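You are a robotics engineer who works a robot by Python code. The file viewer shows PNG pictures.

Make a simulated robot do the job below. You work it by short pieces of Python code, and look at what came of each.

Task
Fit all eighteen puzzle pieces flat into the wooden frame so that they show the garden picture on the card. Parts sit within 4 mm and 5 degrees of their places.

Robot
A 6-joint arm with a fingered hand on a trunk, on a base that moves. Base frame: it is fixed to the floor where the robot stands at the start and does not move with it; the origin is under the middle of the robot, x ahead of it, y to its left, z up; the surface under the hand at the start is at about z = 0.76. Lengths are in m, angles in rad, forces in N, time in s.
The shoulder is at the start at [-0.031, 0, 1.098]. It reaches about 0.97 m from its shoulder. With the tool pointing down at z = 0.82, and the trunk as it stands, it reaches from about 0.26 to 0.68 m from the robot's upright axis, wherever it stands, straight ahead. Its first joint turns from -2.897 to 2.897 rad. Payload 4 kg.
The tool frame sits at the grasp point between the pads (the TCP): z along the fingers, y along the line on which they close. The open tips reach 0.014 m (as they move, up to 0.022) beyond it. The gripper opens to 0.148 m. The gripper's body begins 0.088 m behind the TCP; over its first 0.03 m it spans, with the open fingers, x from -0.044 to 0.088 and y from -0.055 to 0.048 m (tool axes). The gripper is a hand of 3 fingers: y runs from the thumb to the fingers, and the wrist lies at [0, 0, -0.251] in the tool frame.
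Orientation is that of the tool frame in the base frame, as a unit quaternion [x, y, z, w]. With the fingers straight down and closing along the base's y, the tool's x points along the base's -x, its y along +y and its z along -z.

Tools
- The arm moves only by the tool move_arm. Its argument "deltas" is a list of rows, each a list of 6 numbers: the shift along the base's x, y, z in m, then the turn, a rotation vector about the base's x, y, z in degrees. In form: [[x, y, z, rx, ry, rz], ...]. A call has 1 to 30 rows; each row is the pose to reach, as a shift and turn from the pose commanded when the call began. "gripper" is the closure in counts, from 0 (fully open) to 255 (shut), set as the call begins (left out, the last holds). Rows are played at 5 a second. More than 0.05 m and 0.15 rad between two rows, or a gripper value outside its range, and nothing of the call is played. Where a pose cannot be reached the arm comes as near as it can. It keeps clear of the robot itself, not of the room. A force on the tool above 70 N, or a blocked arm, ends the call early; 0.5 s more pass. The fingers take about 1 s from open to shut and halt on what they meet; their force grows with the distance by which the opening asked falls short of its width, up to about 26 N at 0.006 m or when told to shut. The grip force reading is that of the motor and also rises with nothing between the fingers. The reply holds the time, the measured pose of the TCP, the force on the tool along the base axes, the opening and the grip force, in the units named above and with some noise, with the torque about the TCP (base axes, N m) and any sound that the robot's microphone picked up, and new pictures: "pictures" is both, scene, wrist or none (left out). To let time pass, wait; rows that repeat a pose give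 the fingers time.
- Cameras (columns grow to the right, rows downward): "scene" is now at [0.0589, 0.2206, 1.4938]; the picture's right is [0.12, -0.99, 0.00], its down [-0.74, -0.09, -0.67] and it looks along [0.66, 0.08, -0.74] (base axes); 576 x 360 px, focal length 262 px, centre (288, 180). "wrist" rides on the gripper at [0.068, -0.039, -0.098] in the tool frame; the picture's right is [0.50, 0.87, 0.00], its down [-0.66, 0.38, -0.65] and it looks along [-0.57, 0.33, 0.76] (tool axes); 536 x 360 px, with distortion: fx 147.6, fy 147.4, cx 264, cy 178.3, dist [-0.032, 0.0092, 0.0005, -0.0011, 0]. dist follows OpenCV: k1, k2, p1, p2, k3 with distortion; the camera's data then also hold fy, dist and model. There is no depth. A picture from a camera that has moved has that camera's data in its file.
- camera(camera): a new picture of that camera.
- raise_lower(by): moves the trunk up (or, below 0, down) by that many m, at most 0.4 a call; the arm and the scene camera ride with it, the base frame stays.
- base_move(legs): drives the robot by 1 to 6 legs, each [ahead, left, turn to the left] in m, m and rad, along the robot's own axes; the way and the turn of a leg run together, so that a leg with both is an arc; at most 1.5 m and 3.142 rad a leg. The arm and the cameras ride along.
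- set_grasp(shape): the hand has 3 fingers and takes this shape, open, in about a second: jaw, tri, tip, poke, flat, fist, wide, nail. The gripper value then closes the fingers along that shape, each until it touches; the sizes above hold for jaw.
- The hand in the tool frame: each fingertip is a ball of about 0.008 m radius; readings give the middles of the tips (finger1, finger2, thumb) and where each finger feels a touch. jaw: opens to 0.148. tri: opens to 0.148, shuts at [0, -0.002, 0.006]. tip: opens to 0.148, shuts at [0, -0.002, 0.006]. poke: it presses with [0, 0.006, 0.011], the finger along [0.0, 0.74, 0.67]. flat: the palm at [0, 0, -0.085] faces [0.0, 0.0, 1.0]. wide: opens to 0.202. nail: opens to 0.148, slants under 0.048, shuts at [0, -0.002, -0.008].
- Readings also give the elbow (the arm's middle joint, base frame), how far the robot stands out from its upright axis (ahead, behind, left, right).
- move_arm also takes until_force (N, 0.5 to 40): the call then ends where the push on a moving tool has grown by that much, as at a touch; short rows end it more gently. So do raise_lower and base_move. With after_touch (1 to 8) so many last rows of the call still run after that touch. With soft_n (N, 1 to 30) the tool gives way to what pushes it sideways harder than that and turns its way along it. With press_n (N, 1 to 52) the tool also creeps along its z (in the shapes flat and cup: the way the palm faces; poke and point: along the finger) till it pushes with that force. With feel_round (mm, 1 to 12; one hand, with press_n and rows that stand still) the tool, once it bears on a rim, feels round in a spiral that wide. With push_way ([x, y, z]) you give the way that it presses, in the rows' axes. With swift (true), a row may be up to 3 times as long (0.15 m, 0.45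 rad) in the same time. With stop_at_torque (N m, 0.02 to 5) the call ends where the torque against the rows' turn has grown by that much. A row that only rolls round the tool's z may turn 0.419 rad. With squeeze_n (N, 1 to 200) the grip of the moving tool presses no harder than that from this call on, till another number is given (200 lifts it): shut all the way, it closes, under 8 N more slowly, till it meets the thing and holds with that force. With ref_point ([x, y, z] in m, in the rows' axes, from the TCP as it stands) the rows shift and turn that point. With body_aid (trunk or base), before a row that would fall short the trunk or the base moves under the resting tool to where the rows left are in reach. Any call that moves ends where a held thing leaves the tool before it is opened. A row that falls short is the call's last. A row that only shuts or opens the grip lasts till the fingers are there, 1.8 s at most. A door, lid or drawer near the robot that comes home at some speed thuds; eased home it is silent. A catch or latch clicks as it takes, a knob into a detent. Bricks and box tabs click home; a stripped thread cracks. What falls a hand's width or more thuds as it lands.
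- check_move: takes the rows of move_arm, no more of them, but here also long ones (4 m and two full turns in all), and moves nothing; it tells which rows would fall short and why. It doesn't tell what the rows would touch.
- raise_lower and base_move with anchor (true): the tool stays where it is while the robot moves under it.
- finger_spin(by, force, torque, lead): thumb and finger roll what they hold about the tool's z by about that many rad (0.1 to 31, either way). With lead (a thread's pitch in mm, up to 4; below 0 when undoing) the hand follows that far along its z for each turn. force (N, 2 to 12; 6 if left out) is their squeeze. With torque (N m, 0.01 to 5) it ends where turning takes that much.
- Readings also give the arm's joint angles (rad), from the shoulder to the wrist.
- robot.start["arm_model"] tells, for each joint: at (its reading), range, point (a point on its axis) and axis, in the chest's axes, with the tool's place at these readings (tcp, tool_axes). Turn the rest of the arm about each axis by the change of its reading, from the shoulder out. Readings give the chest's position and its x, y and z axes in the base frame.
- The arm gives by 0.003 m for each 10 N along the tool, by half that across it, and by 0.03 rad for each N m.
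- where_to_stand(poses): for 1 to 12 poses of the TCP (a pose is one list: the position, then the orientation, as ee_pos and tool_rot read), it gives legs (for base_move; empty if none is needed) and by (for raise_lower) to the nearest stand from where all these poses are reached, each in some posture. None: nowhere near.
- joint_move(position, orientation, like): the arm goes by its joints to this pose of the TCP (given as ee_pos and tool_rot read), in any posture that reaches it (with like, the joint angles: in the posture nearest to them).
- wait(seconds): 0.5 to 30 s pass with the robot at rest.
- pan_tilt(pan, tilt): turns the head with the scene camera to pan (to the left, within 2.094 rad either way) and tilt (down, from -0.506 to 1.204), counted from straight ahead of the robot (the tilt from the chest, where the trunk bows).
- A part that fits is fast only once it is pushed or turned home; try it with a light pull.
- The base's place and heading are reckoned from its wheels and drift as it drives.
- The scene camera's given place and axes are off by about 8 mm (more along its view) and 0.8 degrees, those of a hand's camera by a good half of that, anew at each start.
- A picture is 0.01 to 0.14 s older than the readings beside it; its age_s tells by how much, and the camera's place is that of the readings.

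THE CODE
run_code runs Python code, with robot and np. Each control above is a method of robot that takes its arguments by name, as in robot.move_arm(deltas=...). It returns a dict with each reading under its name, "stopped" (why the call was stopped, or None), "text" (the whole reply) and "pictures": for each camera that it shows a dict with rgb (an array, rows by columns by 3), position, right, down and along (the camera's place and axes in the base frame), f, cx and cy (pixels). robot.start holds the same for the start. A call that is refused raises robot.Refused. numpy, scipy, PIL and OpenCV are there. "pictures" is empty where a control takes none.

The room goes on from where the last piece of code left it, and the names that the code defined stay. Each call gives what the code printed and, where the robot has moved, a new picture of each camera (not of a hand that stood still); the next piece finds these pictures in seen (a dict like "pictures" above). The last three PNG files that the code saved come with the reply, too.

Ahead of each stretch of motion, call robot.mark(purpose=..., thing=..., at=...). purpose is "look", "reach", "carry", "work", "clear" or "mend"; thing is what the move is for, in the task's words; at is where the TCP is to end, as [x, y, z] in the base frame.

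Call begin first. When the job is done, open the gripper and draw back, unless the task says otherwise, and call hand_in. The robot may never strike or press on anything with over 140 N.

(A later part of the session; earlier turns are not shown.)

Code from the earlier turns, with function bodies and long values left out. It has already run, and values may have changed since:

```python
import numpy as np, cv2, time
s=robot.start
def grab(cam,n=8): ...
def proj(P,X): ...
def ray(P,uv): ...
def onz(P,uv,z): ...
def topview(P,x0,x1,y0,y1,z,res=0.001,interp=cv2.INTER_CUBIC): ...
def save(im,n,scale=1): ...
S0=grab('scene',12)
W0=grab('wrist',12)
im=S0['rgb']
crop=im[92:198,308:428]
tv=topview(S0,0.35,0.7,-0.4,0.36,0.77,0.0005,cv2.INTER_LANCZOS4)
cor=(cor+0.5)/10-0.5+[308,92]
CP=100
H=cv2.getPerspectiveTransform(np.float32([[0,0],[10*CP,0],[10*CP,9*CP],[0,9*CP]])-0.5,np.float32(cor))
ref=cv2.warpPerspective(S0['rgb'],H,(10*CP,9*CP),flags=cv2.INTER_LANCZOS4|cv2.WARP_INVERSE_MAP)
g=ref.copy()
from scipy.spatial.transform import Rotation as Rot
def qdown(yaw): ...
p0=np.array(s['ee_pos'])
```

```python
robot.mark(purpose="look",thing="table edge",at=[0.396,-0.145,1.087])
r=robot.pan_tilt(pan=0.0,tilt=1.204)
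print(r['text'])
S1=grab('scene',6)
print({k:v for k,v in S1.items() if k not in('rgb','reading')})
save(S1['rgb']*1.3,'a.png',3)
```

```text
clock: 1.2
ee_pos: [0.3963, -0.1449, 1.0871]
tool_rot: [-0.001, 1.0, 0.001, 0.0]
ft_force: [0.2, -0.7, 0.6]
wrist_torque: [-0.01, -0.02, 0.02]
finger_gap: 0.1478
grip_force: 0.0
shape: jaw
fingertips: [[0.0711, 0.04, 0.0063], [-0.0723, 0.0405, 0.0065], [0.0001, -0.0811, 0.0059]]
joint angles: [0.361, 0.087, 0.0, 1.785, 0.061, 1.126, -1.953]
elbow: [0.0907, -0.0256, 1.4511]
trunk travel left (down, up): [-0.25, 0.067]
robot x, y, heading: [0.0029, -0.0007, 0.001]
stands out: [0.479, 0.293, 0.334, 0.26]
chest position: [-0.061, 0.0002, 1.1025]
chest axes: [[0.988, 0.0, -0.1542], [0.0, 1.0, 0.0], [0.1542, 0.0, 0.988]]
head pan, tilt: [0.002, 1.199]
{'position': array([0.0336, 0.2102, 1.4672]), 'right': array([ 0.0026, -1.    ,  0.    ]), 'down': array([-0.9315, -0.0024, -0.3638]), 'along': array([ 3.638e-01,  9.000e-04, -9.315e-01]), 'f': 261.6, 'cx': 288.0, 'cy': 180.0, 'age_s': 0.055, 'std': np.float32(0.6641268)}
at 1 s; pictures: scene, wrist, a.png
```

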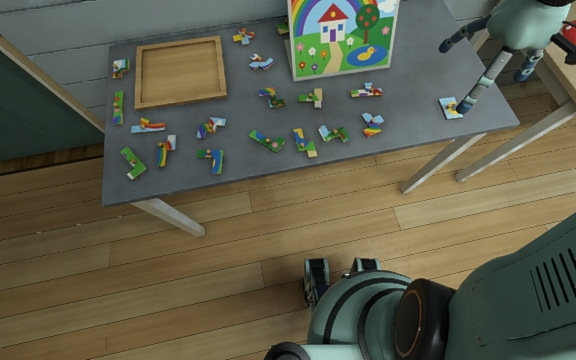

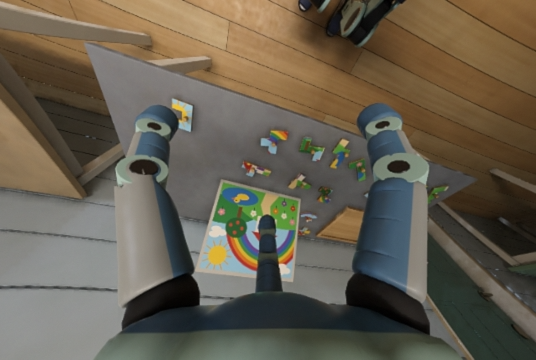

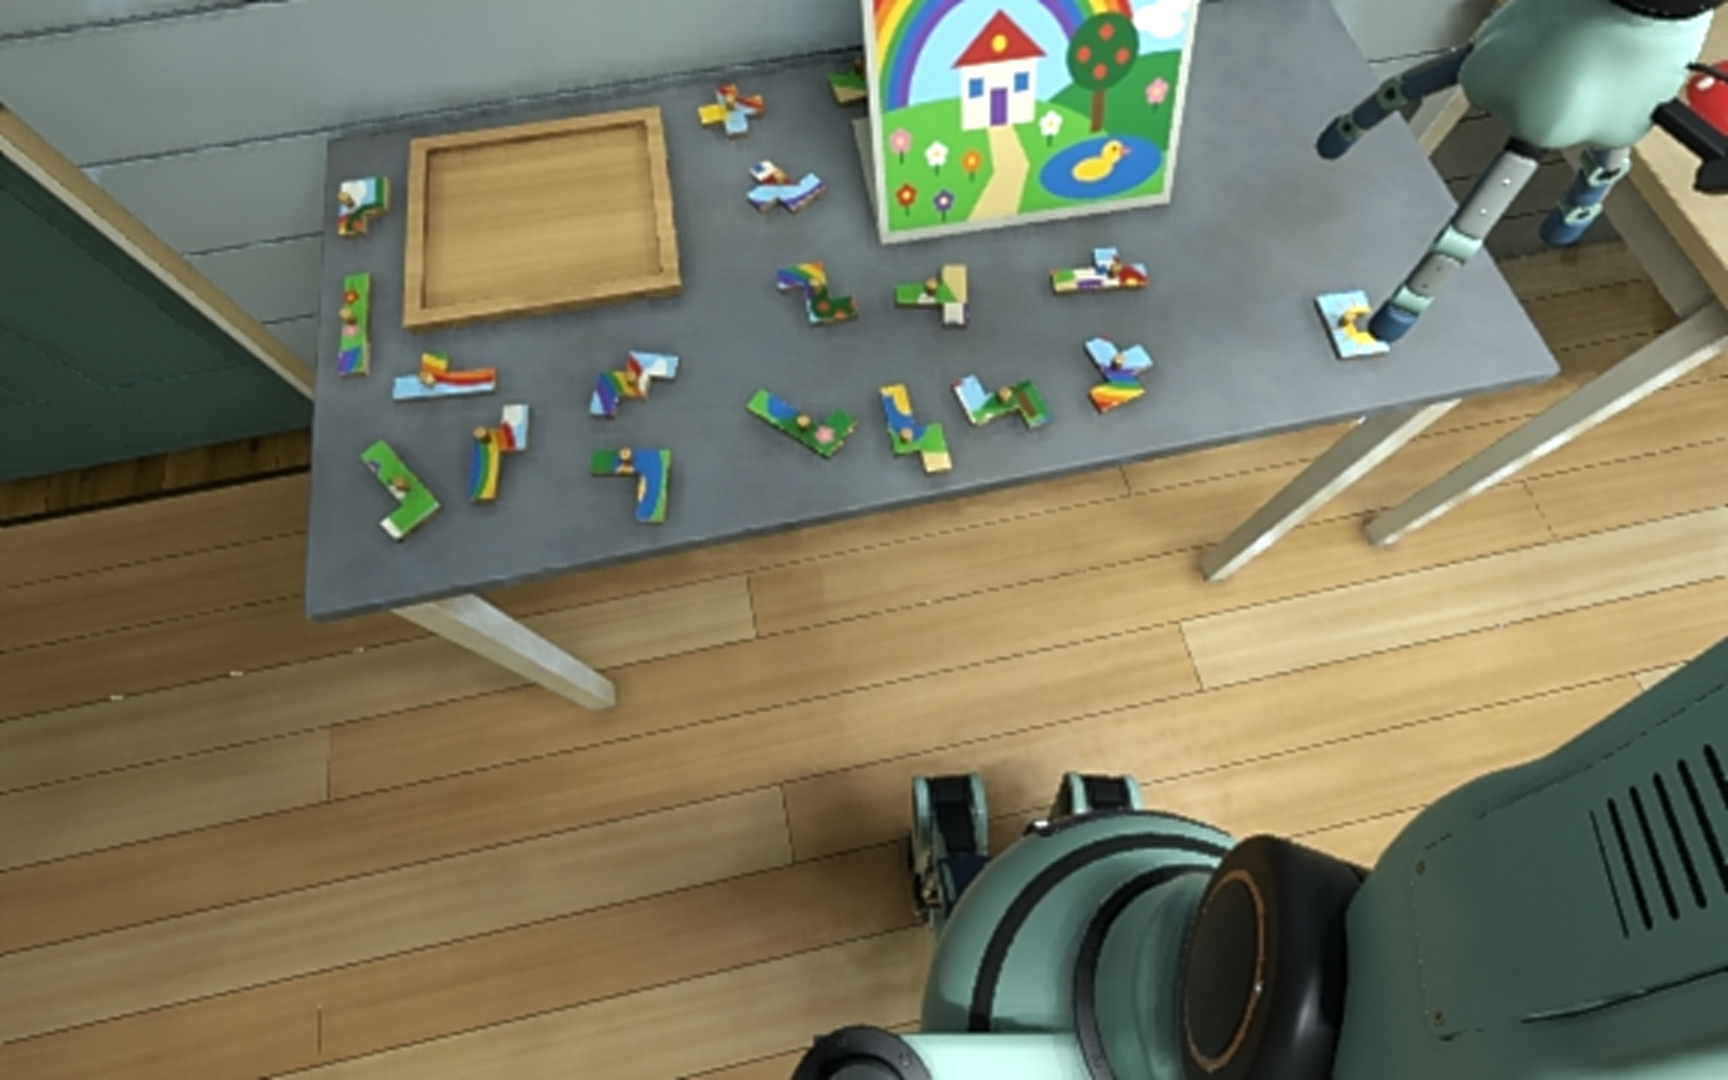

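```python
from scipy.optimize import least_squares
oc=(np.array([[97,107],[1120,72],[1012,952],[92,997]],float)+0.5)/10-0.5+[308,92]
def card(p):
    x,y,a,w,h,tl=p
    t=np.array([np.sin(a),-np.cos(a),0]); n=np.array([np.cos(a),np.sin(a),0]); up=np.cos(tl)*np.array([0,0,1])+np.sin(tl)*n
    b=np.array([x,y,0.763]); return np.array([b+h*up,b+h*up+w*t,b+w*t,b])
r=least_squares(lambda p:(proj(S0,card(p))-oc).ravel(),[0.67,0.19,0.2,0.33,0.3,0.4]); print(r.x,r.fun.round(2)); C=card(r.x); print(C)
print('wrist pred',proj(W0,C), 'obs', np.array([[880,843],[585,812],[665,540],[902,597]])/3)
n_=np.array([0.976,0.219]); t_=np.array([-0.219,0.976])
def uv_(p): p=np.asarray(p); return np.stack([p[...,:2]@n_-0.370,p[...,:2]@t_],-1)
print(uv_(C))
for nm,P,px,z in [('tabS1',S1,[[307/3,612/3],[1559/3,372/3],[328/3,141/3],[860/3,66/3]],0.76),('tabS0',S0,[[100+38/4,85+848/4],[100+248/4,85+252/4],[100+1410/4,85+185/4],[554,257]],0.76),
  ('tabW',W0,[[253/3,128/3],[1432/3,538/3],[500/3,648/3],[630/3,668/3],[950/3,716/3]],0.76),('wallW',W0,[[0,563/3],[250/3,597/3]],0.0),('wallS1',S1,[[0,483/3],[300/3,430/3],[0,522/3],[300/3,470/3],[1500/3,262/3],[1620/3,240/3]],0.0),
  ('legs',S1,[[590/3,708/3],[615/3,704/3],[1205/3,580/3],[1228/3,578/3]],0.0)]:
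    X=onz(P,np.array(px)-0.33,z); print(nm,X[:,:2].round(3).tolist(),uv_(X).round(3).tolist())
save(S1['rgb'][0:90,220:330]*1.6,'a.png',10)
save(S0['rgb'][115:195,250:340]*1.6,'b.png',10)
save(W0['rgb'][180:290,270:370]*1.3,'c.png',8)
```

```text
[0.67107076 0.19132505 0.18568172 0.3400715  0.30912567 0.51519092] [-0.05  0.    0.02  0.   -0.02  0.02  0.05 -0.02]
[[ 0.82075923  0.21944336  1.03200075]
 [ 0.88354207 -0.11478253  1.03200075]
 [ 0.73385359 -0.14290084  0.763     ]
 [ 0.67107076  0.19132505  0.763     ]]
wrist pred [[292.61154205 281.0603904 ]
 [194.78255735 270.36939922]
 [220.74392243 179.32896399]
 [299.76622083 198.86794027]] obs [[293.33333333 281.        ]
 [195.         270.66666667]
 [221.66666667 180.        ]
 [300.66666667 199.        ]]
[[ 0.4791191   0.03443044]
 [ 0.46719968 -0.30552346]
 [ 0.31494583 -0.30018515]
 [ 0.32686525  0.03976875]]
tabS1 [[0.237, 0.732], [0.503, -0.522], [0.827, 0.861], [0.956, 0.219]] [[0.022, 0.663], [0.007, -0.619], [0.625, 0.659], [0.611, 0.004]]
tabS0 [[0.236, 0.728], [0.833, 0.857], [1.105, -0.402], [0.507, -0.524]] [[0.02, 0.659], [0.631, 0.654], [0.62, -0.634], [0.01, -0.622]]
tabW [[0.506, -0.53], [0.23, 0.729], [1.106, -0.299], [1.053, -0.094], [0.904, 0.509]] [[0.008, -0.628], [0.014, 0.661], [0.644, -0.534], [0.637, -0.322], [0.624, 0.299]]
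wallW [[2.826, -2.187], [2.637, -1.454]] [[1.909, -2.753], [1.885, -1.997]]
wallS1 [[0.731, 2.0], [0.857, 1.412], [0.643, 1.964], [0.762, 1.387], [1.309, -1.267], [1.374, -1.569]] [[0.781, 1.792], [0.775, 1.191], [0.688, 1.776], [0.678, 1.187], [0.63, -1.523], [0.628, -1.832]]
legs [[0.273, 0.72], [0.281, 0.675], [0.526, -0.458], [0.53, -0.504]] [[0.054, 0.643], [0.052, 0.597], [0.043, -0.562], [0.037, -0.608]]
at 1 s; pictures: a.png, b.png, c.png
```

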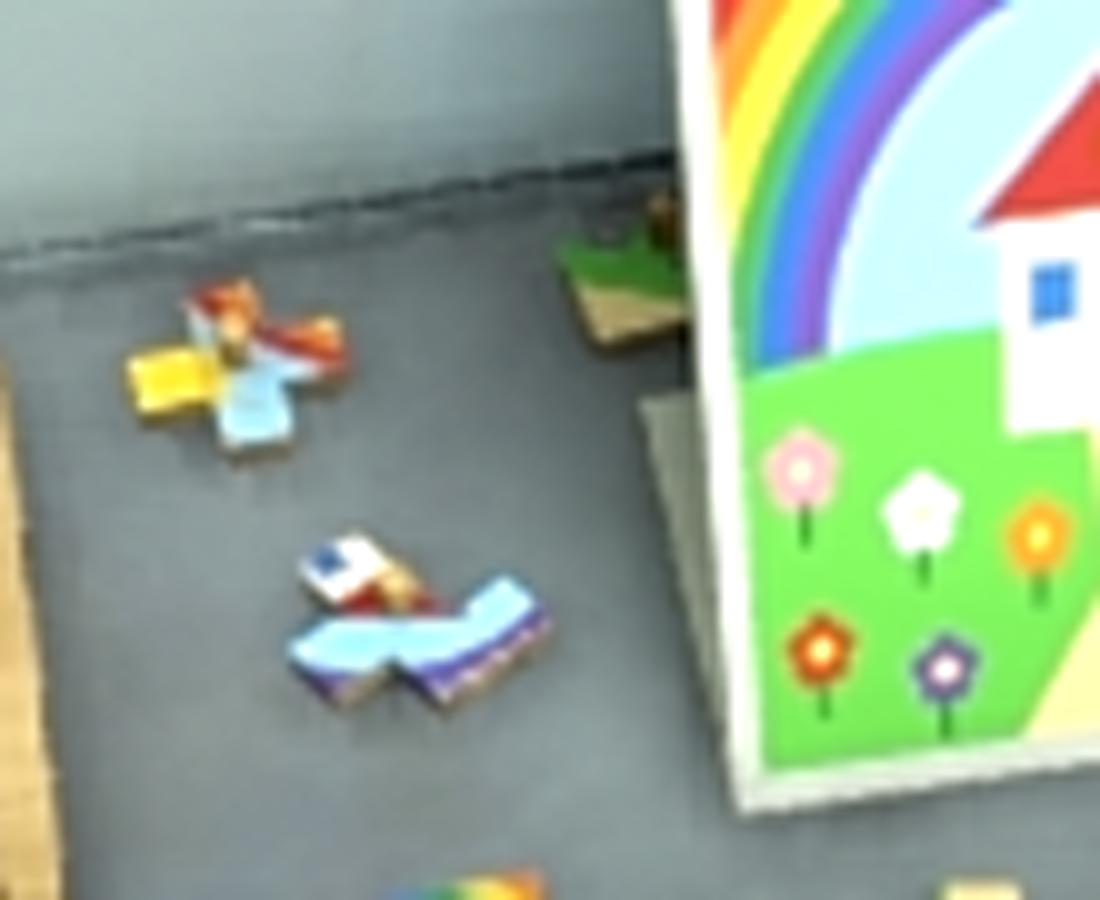

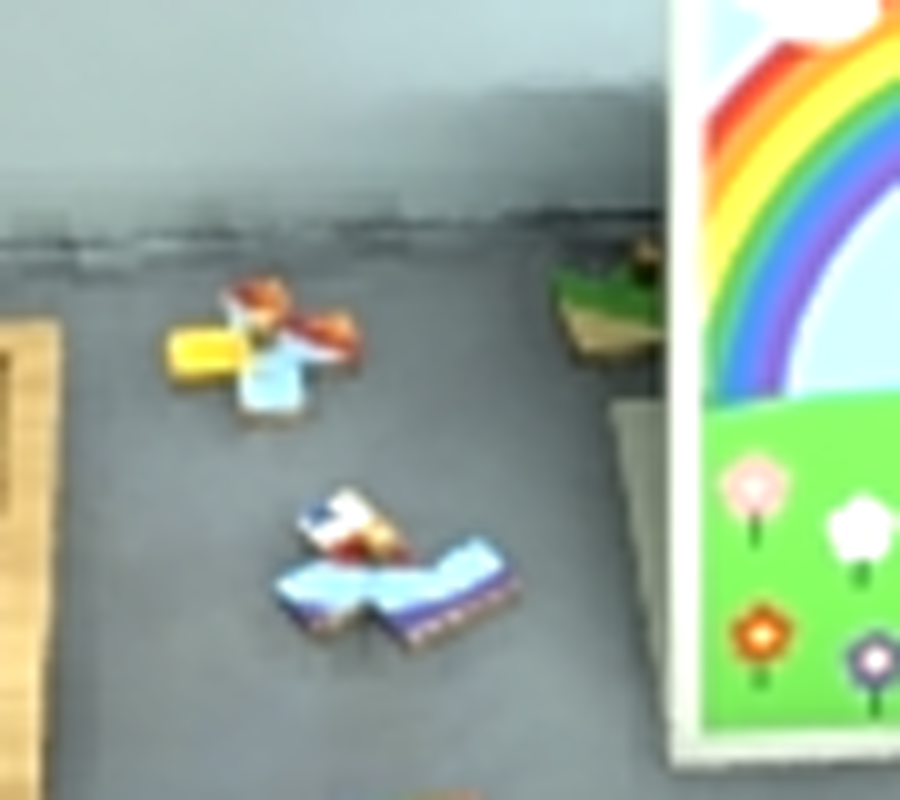

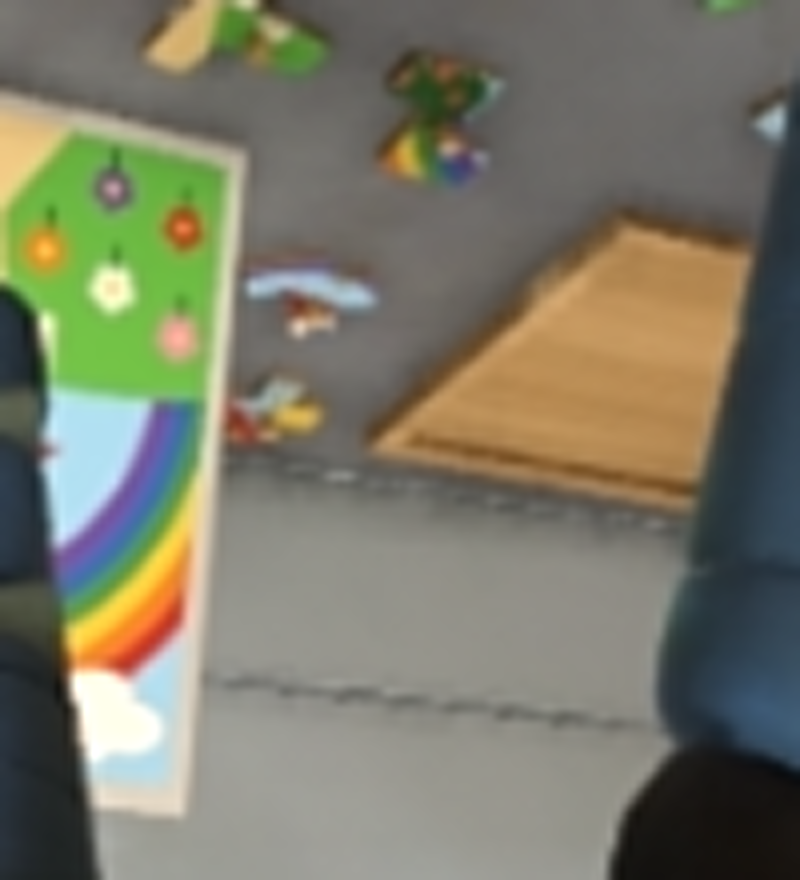

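```python
PCS={
'I':([(4,0),(5,0),(6,0),(7,0),(8,0)],(6,0),(0.565,0.76)),
'W':([(0,0),(1,0),(1,1),(2,1),(2,2)],(1,1),(0.487,0.45)),
'Na':([(0,1),(0,2),(1,2),(1,3),(1,4)],(1,2),(0.42,0.59)),
'Ya':([(0,3),(0,4),(0,5),(0,6),(1,5)],(0,5),(0.487,0.66)),
'X':([(0,7),(1,6),(1,7),(1,8),(2,7)],(1,7),(0.875,0.37)),
'U':([(0,8),(0,9),(1,9),(2,9),(2,8)],(1,9),(0.56,-0.305)),
'Za':([(2,5),(2,6),(3,6),(4,6),(4,7)],(3,6),(0.60,0.265)),
'Pa':([(3,7),(3,8),(3,9),(4,8),(4,9)],(3,8),(0.73,0.795)),
'Fa':([(2,0),(3,0),(3,1),(3,2),(4,1)],(3,1),(0.503,-0.055)),
'Fb':([(2,3),(2,4),(3,4),(3,5),(4,4)],(3,4),(0.76,0.32)),
'Yb':([(3,3),(4,3),(5,3),(6,3),(4,2)],(4,3),(0.62,-0.06)),
'La':([(5,1),(5,2),(6,1),(7,1),(8,1)],(6,1),(0.37,0.66)),
'Pb':([(6,2),(7,2),(8,2),(7,3),(8,3)],(7,2),(0.94,0.21)),
'T':([(5,4),(6,4),(7,4),(6,5),(6,6)],(6,5),(0.60,0.135)),
'Zb':([(4,5),(5,5),(5,6),(5,7),(6,7)],(5,6),(0.467,0.067)),
'Lb':([(5,8),(5,9),(6,9),(7,9),(8,9)],(6,9),(0.433,0.27)),
'V':([(6,8),(7,8),(8,8),(8,7),(8,6)],(7,8),(0.395,0.445)),
'Nb':([(7,5),(7,6),(7,7),(8,5),(8,4)],(7,5),(0.42,0.17))}
assert len({c for v in PCS.values() for c in v[0]})==90
CELL=0.026
def R2(a): return np.array([[np.cos(a),-np.sin(a)],[np.sin(a),np.cos(a)]])
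def samp(img,uv):
    uv=np.asarray(uv,np.float32); sh=uv.shape[:-1]; u=uv.reshape(-1,2); n=len(u); m=(n+1023)//1024*1024
    u=np.concatenate([u,np.zeros((m-n,2),np.float32)]).reshape(-1,1024,2)
    o=cv2.remap(img,u[...,0],u[...,1],cv2.INTER_LINEAR,borderMode=cv2.BORDER_REPLICATE)
    return o.reshape(m,-1)[:n].reshape(*sh,-1)
def tmpl(name,step=0.125):
    cells,k,_=PCS[name]; m=np.zeros((1100,1200),np.float32); 
    for r,c in cells: m[100+r*100:200+r*100,100+c*100:200+c*100]=1
    big=np.pad(ref,((100,100),(100,100),(0,0)),mode='edge')
    im=big*m[...,None]+(1-m[...,None])*np.array([80,88,92],np.float32)
    im=cv2.GaussianBlur(im,(0,0),6); d=cv2.dilate(m,np.ones((61,61)))
    yy,xx=np.nonzero(d[::12,::12]); yy*=12; xx*=12
    L=np.stack([(xx-100)/100-k[1]-0.5,-((yy-100)/100-k[0]-0.5)],-1)
    ok=np.linalg.norm(L,axis=1)>0.45
    return L[ok],im[yy,xx][ok]
POSE0={}
for nm in PCS:
    L,col=tmpl(nm); x0,y0=PCS[nm][2]
    def res(p,P,cell=CELL):
        w=(L*cell)@R2(p[2]).T+p[:2]; uv=proj(P,np.c_[w,np.full(len(w),0.768)])
        o=samp(P['rgb'],uv)
        if nm=='Pb': ok=uv[:,0]<(315 if P is S0 else 288); return ((o*1.5-col)*ok[:,None]+(~ok[:,None])*22).ravel()
        return (o-col).ravel()
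    best=sorted((np.abs(res(np.array([x0+dx,y0+dy,a]),S0)).mean(),x0+dx,y0+dy,a) for a in np.radians(np.arange(-180,180,10)) for dx in(-.012,-.006,0,.006) for dy in(-.006,0,.006))[0]
    out=[]
    for P in (S0,S1):
        from scipy.optimize import minimize
        r=minimize(lambda q:np.sqrt(res(np.array(best[1:])+q[:3]*[.01,.01,.2],P,CELL*(1+q[3]*.1*(nm!='Pb')))**2+100).mean(),np.zeros(4),method='Nelder-Mead',options=dict(initial_simplex=np.r_[np.zeros((1,4)),np.eye(4)*.3]))
        out.append(np.r_[np.array(best[1:])+r.x[:3]*[.01,.01,.2],CELL*(1+r.x[3]*.1),r.fun])
    POSE0[nm]=(out[0][:3]+out[1][:3])/2
    print(nm,[ (o[:2].round(4).tolist(),round(np.degrees(o[2]),1),round(o[3],4),round(o[4],1)) for o in out],uv_(POSE0[nm][:2]).round(3))
def outline(name,inset=0.0,cell=None):
    cell=cell or CELL
    cells,k,_=PCS[name]; E={}
    S={(c-k[1],k[0]-r) for r,c in cells}
    for x,y in S:
        if (x,y-1) not in S: E[(x-.5,y-.5)]=(x+.5,y-.5)
        if (x+1,y) not in S: E[(x+.5,y-.5)]=(x+.5,y+.5)
        if (x,y+1) not in S: E[(x+.5,y+.5)]=(x-.5,y+.5)
        if (x-1,y) not in S: E[(x-.5,y+.5)]=(x-.5,y-.5)
    p=min(E); Q=[p]
    while E[Q[-1]]!=p: Q.append(E[Q[-1]])
    Q=np.array(Q); d0=Q-np.roll(Q,1,0); d1=np.roll(Q,-1,0)-Q; keep=np.abs(d0-d1).sum(1)>0
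    Q,d0,d1=Q[keep],d0[keep],d1[keep]
    nrm=lambda d:np.stack([-d[:,1],d[:,0]],-1)
    return Q*cell+inset*(nrm(d0)+nrm(d1))
tv=topview(S1,0.25,1.05,-0.4,0.9,0.768,0.0007)*1.2
for nm,p in POSE0.items():
    w=outline(nm)@R2(p[2]).T+p[:2]; px=np.stack([(0.9-w[:,1])/0.0007,(1.05-w[:,0])/0.0007],-1)
    cv2.polylines(tv,[np.int32(px)],True,(255,0,255),1); c=(int((0.9-p[1])/0.0007),int((1.05-p[0])/0.0007)); cv2.circle(tv,c,3,(255,255,255),-1); cv2.putText(tv,nm,(c[0]+30,c[1]-50),0,0.7,(255,255,0),2)
save(tv,'a.png')
```

```text
I [([0.5636, 0.7578], np.float64(101.5), np.float64(0.0251), np.float64(20.5)), ([0.5598, 0.7613], np.float64(102.5), np.float64(0.0247), np.float64(22.0))] [0.345 0.618]
W [([0.485, 0.4491], np.float64(172.5), np.float64(0.0247), np.float64(29.0)), ([0.4827, 0.4513], np.float64(172.2), np.float64(0.0244), np.float64(29.8))] [0.201 0.333]
Na [([0.4197, 0.5885], np.float64(-175.5), np.float64(0.0237), np.float64(32.1)), ([0.4185, 0.5907], np.float64(-176.5), np.float64(0.0234), np.float64(32.5))] [0.168 0.484]
Ya [([0.4839, 0.6597], np.float64(95.5), np.float64(0.0243), np.float64(27.0)), ([0.4808, 0.6619], np.float64(95.9), np.float64(0.0246), np.float64(26.9))] [0.246 0.539]
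X [([0.8746, 0.3732], np.float64(105.6), np.float64(0.0248), np.float64(27.8)), ([0.8716, 0.3761], np.float64(106.4), np.float64(0.0243), np.float64(30.5))] [0.564 0.174]
U [([0.5597, -0.301], np.float64(97.0), np.float64(0.026), np.float64(28.5)), ([0.5576, -0.2988], np.float64(97.5), np.float64(0.0263), np.float64(23.3))] [ 0.11  -0.415]
Za [([0.6029, 0.2638], np.float64(-77.2), np.float64(0.0262), np.float64(23.1)), ([0.6002, 0.266], np.float64(-77.5), np.float64(0.027), np.float64(24.7))] [0.275 0.127]
Pa [([0.724, 0.7992], np.float64(11.5), np.float64(0.0231), np.float64(29.4)), ([0.7207, 0.8018], np.float64(12.8), np.float64(0.0232), np.float64(30.6))] [0.51  0.623]
Fa [([0.5047, -0.0527], np.float64(25.3), np.float64(0.0257), np.float64(18.1)), ([0.5031, -0.0506], np.float64(25.6), np.float64(0.0257), np.float64(17.8))] [ 0.111 -0.161]
Fb [([0.7565, 0.3094], np.float64(132.5), np.float64(0.0252), np.float64(20.8)), ([0.7539, 0.3122], np.float64(132.7), np.float64(0.025), np.float64(21.6))] [0.435 0.138]
Yb [([0.6233, -0.0619], np.float64(-175.0), np.float64(0.0255), np.float64(20.4)), ([0.6219, -0.0595], np.float64(-174.5), np.float64(0.0252), np.float64(22.1))] [ 0.224 -0.196]
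La [([0.3616, 0.6595], np.float64(132.6), np.float64(0.0224), np.float64(32.9)), ([0.3639, 0.6629], np.float64(136.7), np.float64(0.0259), np.float64(30.9))] [0.129 0.566]
Pb [([0.9363, 0.1796], np.float64(-96.8), np.float64(0.0277), np.float64(24.2)), ([0.9374, 0.1835], np.float64(-99.1), np.float64(0.0268), np.float64(24.2))] [ 0.584 -0.028]
T [([0.6014, 0.1356], np.float64(88.1), np.float64(0.0245), np.float64(25.5)), ([0.5992, 0.1377], np.float64(89.0), np.float64(0.0239), np.float64(26.9))] [0.246 0.002]
Zb [([0.4638, 0.0686], np.float64(-68.2), np.float64(0.0253), np.float64(19.1)), ([0.4624, 0.0708], np.float64(-67.2), np.float64(0.0254), np.float64(19.1))] [ 0.097 -0.033]
Lb [([0.432, 0.2725], np.float64(143.0), np.float64(0.0269), np.float64(21.0)), ([0.4297, 0.2743], np.float64(144.3), np.float64(0.0266), np.float64(20.9))] [0.11  0.172]
V [([0.3977, 0.444], np.float64(1.4), np.float64(0.0258), np.float64(21.9)), ([0.394, 0.4464], np.float64(1.0), np.float64(0.0253), np.float64(22.3))] [0.114 0.348]
Nb [([0.4182, 0.1688], np.float64(11.8), np.float64(0.0259), np.float64(18.8)), ([0.4161, 0.1705], np.float64(12.0), np.float64(0.0259), np.float64(18.0))] [0.074 0.074]
at 1 s; pictures: a.png
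```

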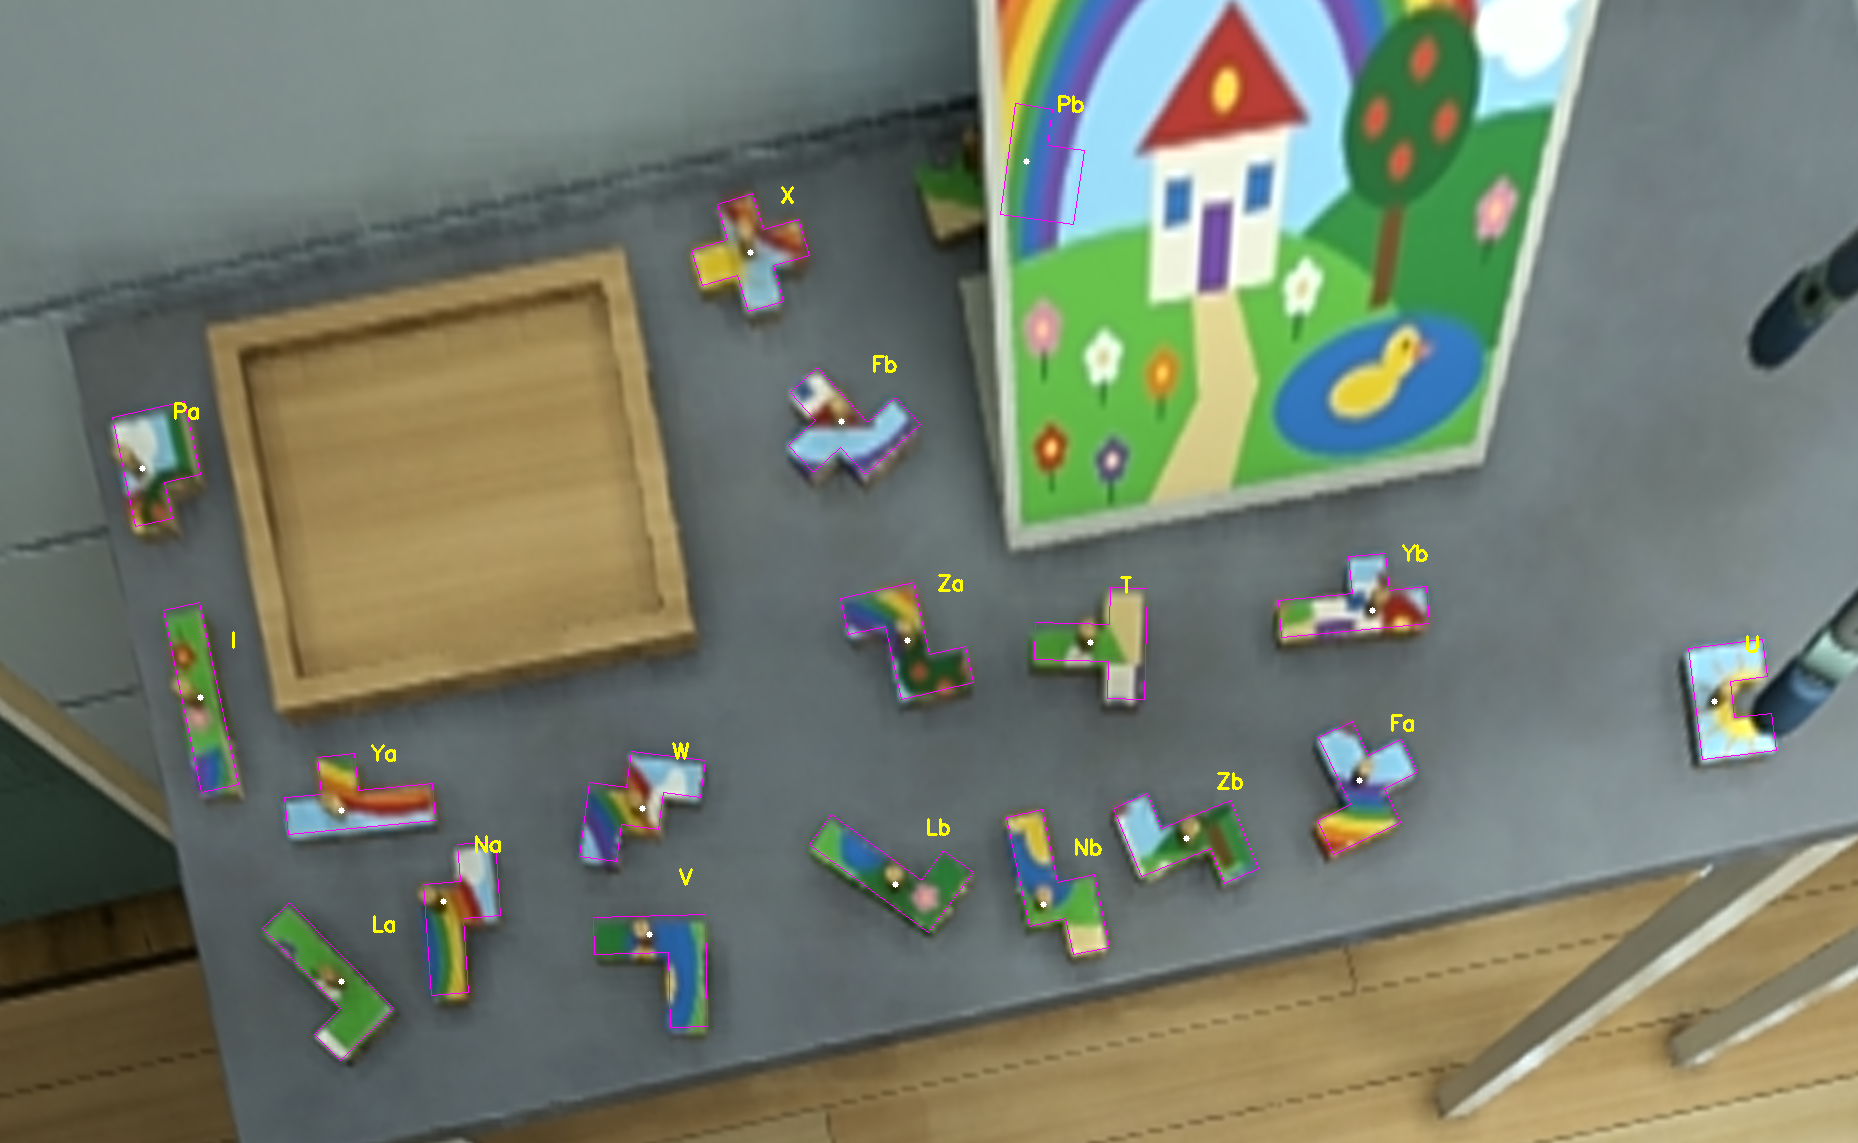

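```python
DOWN=Rot.from_quat([0,1,0,0])
ST={'r':r if isinstance(r,dict) else None}
LOG=[]
def note(r,show=True):
    if 'ee_pos' in r: ST['r']=r
    if show:
        print({k:r.get(k) for k in ['stopped','clock','ee_pos','tool_rot','ft_force','finger_gap','grip_force','joint angles','robot x, y, heading','chest position']},'yaw %.2f'%np.degrees(yaw_of(Rot.from_quat(r['tool_rot']))))
        extra=[l for l in r['text'].split('\n') if l.split(':')[0] not in ('clock','ee_pos','tool_rot','ft_force','wrist_torque','finger_gap','grip_force','shape','fingertips','joint angles','elbow','trunk travel left (down, up)','robot x, y, heading','stands out','chest position','chest axes','head pan, tilt')]
        if extra: print('   >>',extra)
    return r
ST['r']=s
def yaw_of(R):
    M=(R*DOWN.inv()).as_matrix(); return np.arctan2(M[1,0]-M[0,1],M[0,0]+M[1,1])
def cur(): return np.array(ST['r']['ee_pos']),Rot.from_quat(ST['r']['tool_rot'])
def wrap(a): return (a+np.pi)%(2*np.pi)-np.pi
def rows_path(pts,dyaw=0.0,yawspan=(0,1),tiltfix=None,vmax=0.045,wmax=0.14,nmin=2,corner=0.03):
    """rows along a rounded polyline from the present pose through pts; the turn is spread over yawspan of the time"""
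    p0,R0=cur(); Q=[p0]+[np.array(p,float) for p in pts]
    D=[Q[0]]
    for i in range(1,len(Q)-1):
        a=Q[i-1]-Q[i]; b=Q[i+1]-Q[i]; la=np.linalg.norm(a); lb=np.linalg.norm(b)
        A=Q[i]+a/la*min(corner,la*.5); B=Q[i]+b/lb*min(corner,lb*.5)
        D+=[(1-t)**2*A+2*t*(1-t)*Q[i]+t*t*B for t in np.linspace(0,1,9)]
    D=np.array(D+[Q[-1]]); sl=np.r_[0,np.cumsum(np.linalg.norm(np.diff(D,axis=0),axis=1)+1e-9)]
    tf=np.zeros(3) if tiltfix is None else np.asarray(tiltfix)
    def ease(t,a):
        t=np.clip(t,0,1); v=1/(1-a)
        return np.where(t<a,v*t*t/(2*a),np.where(t>1-a,1-v*(1-t)**2/(2*a),v*(t-a/2)))
    for n in range(nmin,200):
        t=np.arange(0,n+1)/n; sv=ease(t,0.25)*sl[-1]
        Pp=np.stack([np.interp(sv,sl,D[:,k]) for k in range(3)],-1)
        e=ease((t-yawspan[0])/(yawspan[1]-yawspan[0]),0.12)
        Rs=Rot.from_rotvec(e[:,None]*tf)*Rot.from_rotvec(np.outer(e*dyaw,[0,0,1]))
        if np.linalg.norm(np.diff(Pp,axis=0),axis=1).max()<=vmax and (Rs[1:]*Rs[:-1].inv()).magnitude().max()<=wmax: break
    return np.c_[Pp-p0,np.degrees(Rs.as_rotvec())][1:].round(5).tolist()
def level_fix(dyaw=0.0):
    p0,R0=cur(); z=(Rot.from_euler('z',dyaw)*R0).apply([0,0,1]); return np.cross(z,[0,0,-1])
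def look(tag,n=10,cam='wrist'):
    P=grab(cam,n); P['state']={k:v for k,v in ST['r'].items() if k not in('pictures','text')}; P['tag']=tag; P['cam']=cam; LOG.append(P); return P
W0['state']={k:v for k,v in s.items() if k not in('pictures','text')}; W0['tag']='start'; W0['cam']='wrist'; LOG.append(W0)
u=POSE0['U']
rows=rows_path([[u[0]-0.01,u[1]+0.01,0.89]],np.radians(-70))
print(len(rows),robot.check_move(deltas=rows)['text'])
robot.mark(purpose="reach",thing="puzzle piece with the sun",at=[u[0],u[1],0.785])
note(robot.move_arm(deltas=rows,gripper=195))
print(ST['r']['fingertips'])
P=look('U1'); save(P['rgb'],'a.png',3)
```

```text
10 every row is in reach
fingertips at the last pose, as now bent (base frame): [[0.563, -0.21, 0.885], [0.612, -0.343, 0.885], [0.472, -0.318, 0.885]]
{'stopped': None, 'clock': 3.7, 'ee_pos': [0.5485, -0.2881, 0.8895], 'tool_rot': [0.573, 0.82, 0.001, 0.0], 'ft_force': [-1.0, 0.2, -0.5], 'finger_gap': 0.0353, 'grip_force': 0.0, 'joint angles': [0.473, 0.827, 0.0, 1.129, 0.084, 1.049, -0.862], 'robot x, y, heading': [0.0029, -0.0007, 0.001], 'chest position': [-0.061, 0.0002, 1.1025]} yaw -69.89
   >> ["joints allow a turn about the tool's z of: [3.84, -2.094]"]
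[[0.0196, 0.0121, 0.0058], [-0.0202, 0.0119, 0.0059], [0.0005, -0.0269, 0.0059]]
at 4 s; pictures: scene, wrist, a.png
```

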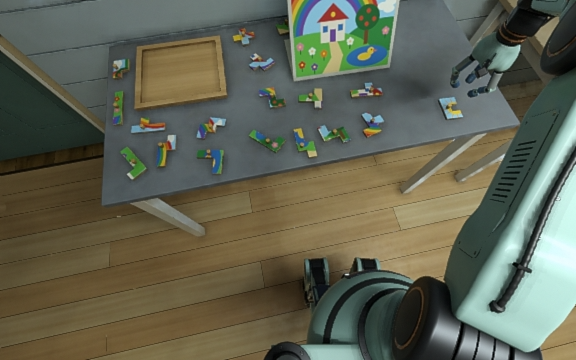

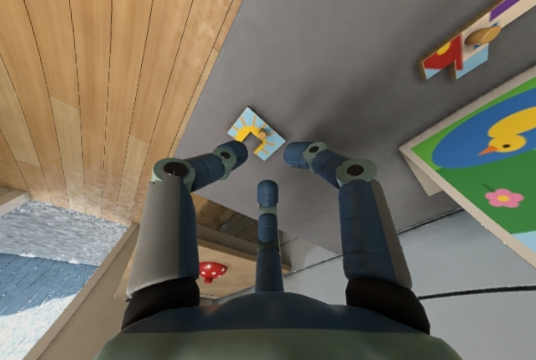

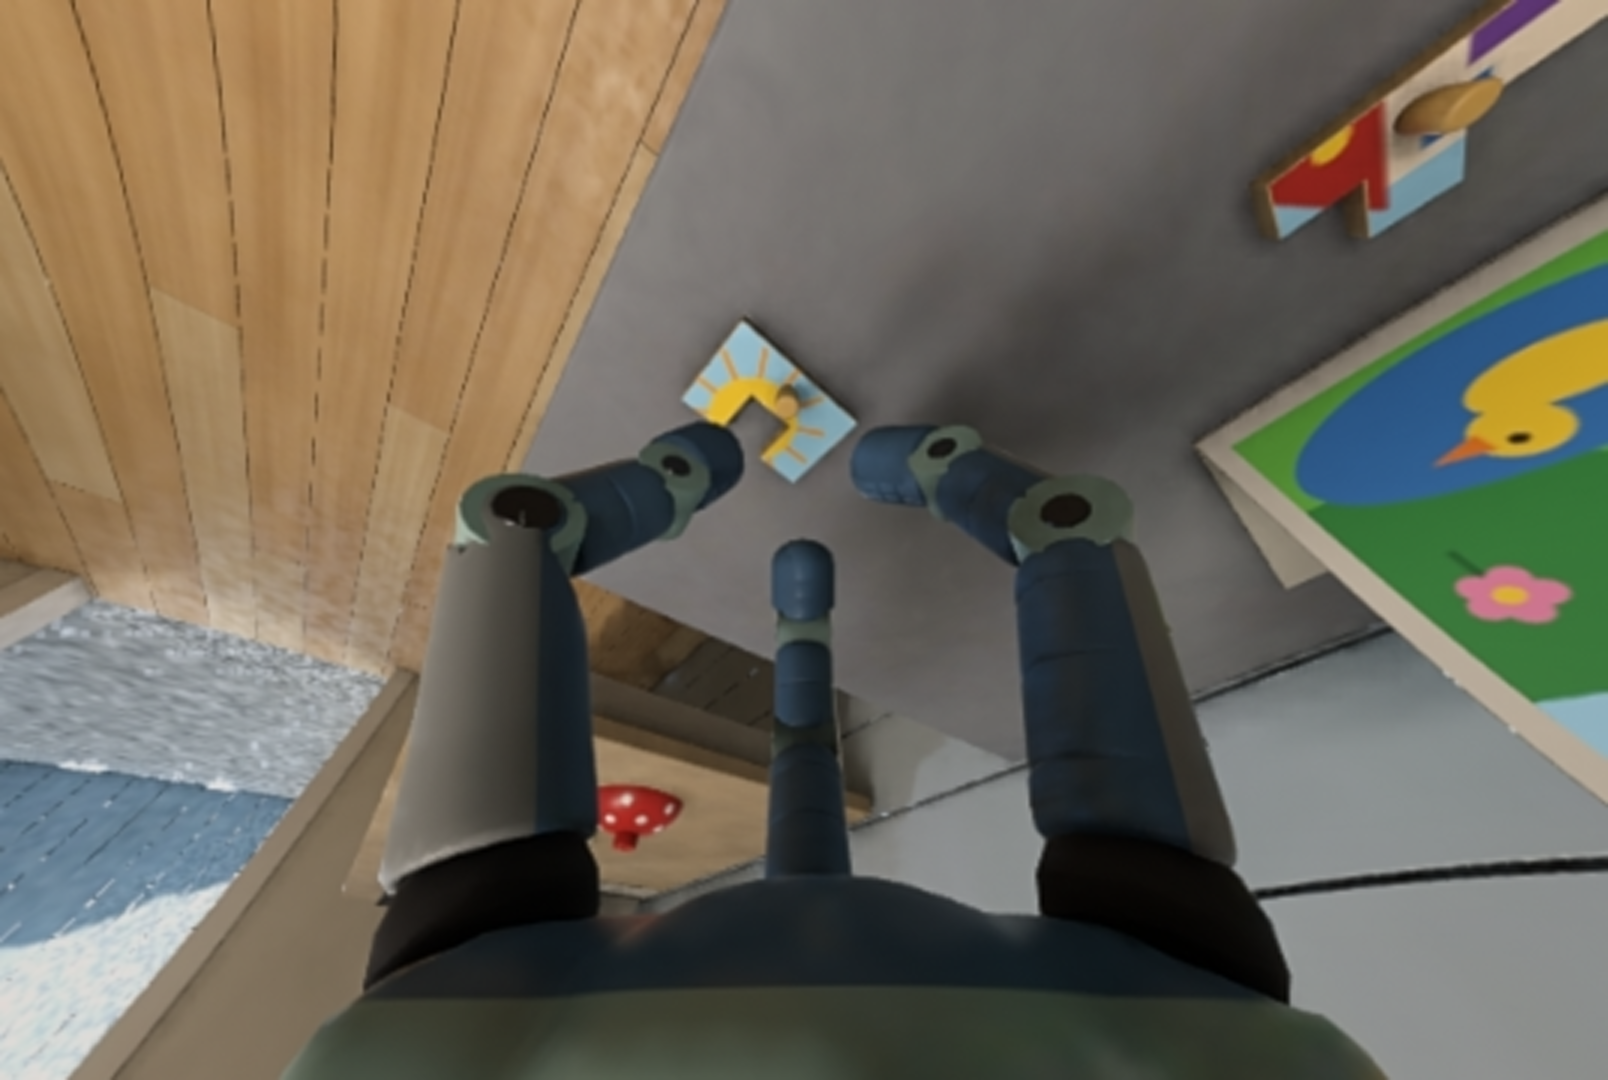

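```python
P=LOG[-1]; print({k:v for k,v in P.items() if k not in('rgb','reading','state')})
def toolcam(P):
    p=np.array(P['state']['ee_pos']); R=Rot.from_quat(P['state']['tool_rot']).inv()
    Q=dict(P); Q['position']=R.apply(P['position']-p)
    for k in('right','down','along'): Q[k]=R.apply(P[k])
    return Q
Q=toolcam(P); print(Q['position'],Q['right'],Q['down'],Q['along'])
Q0=toolcam(W0); print(Q0['position'],Q0['right'],Q0['down'],Q0['along'])
def crop(P,x0,y0,x1,y1,sc,gain=1.0):
    return cv2.resize(np.clip(P['rgb'][y0:y1,x0:x1]*gain,0,255),None,fx=sc,fy=sc,interpolation=cv2.INTER_CUBIC)
im=crop(P,140,95,390,230,7,1.5)
for t in P['state']['fingertips']:
    uv=proj(Q,t); d=(np.array(t)-Q['position'])@Q['along']; c=((uv+0.5-[140,95])*7).astype(int); cv2.circle(im,tuple(c.tolist()),int(0.008/d*147.6*7),(255,255,0),1)
save(im,'a.png')
save(crop(P,400,0,536,95,10,1.3),'b.png')
for nm,px in [('tip',(722,450)),('dist',(676,465)),('mid',(525,505))]:
    r_=ray(Q,np.array(px)/3-0.33)
    for off in(0,0.008):
        t=(off-Q['position'][0])/r_[0]; print(nm,off,(Q['position']+t*r_).round(4))
```

```text
{'position': array([ 0.488 , -0.2399,  0.9883]), 'right': array([0.641 , 0.7675, 0.0013]), 'down': array([ 0.5797, -0.4853,  0.6545]), 'along': array([ 0.503 , -0.4188, -0.756 ]), 'f': 147.6, 'cx': 264.0, 'cy': 178.3, 'fy': 147.4, 'dist': array([-0.032 ,  0.0092,  0.0005, -0.0011,  0.    ]), 'model': 'radial', 'age_s': 0.031, 'std': np.float32(5.9880543), 'tag': 'U1', 'cam': 'wrist'}
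[ 0.06617578 -0.0400776  -0.09879009] [5.00321203e-01 8.65804340e-01 6.91834561e-04] [-0.65427698  0.37857553 -0.65463015] [-0.56707536  0.32710402  0.75588818]
[ 0.06848026 -0.03996364 -0.09978026] [0.49796661 0.86719353 0.00293339] [-0.6547564   0.37820069 -0.6543436 ] [-0.56855035  0.3238517   0.75625035]
tip 0 [ 0.     -0.0255  0.0136]
tip 0.008 [ 0.008  -0.0273  0.    ]
dist 0 [ 0.     -0.036  -0.0029]
dist 0.008 [ 0.008  -0.0365 -0.0145]
mid 0 [ 0.     -0.0584 -0.0346]
mid 0.008 [ 0.008  -0.0562 -0.0423]
at 4 s; pictures: a.png, b.png
```

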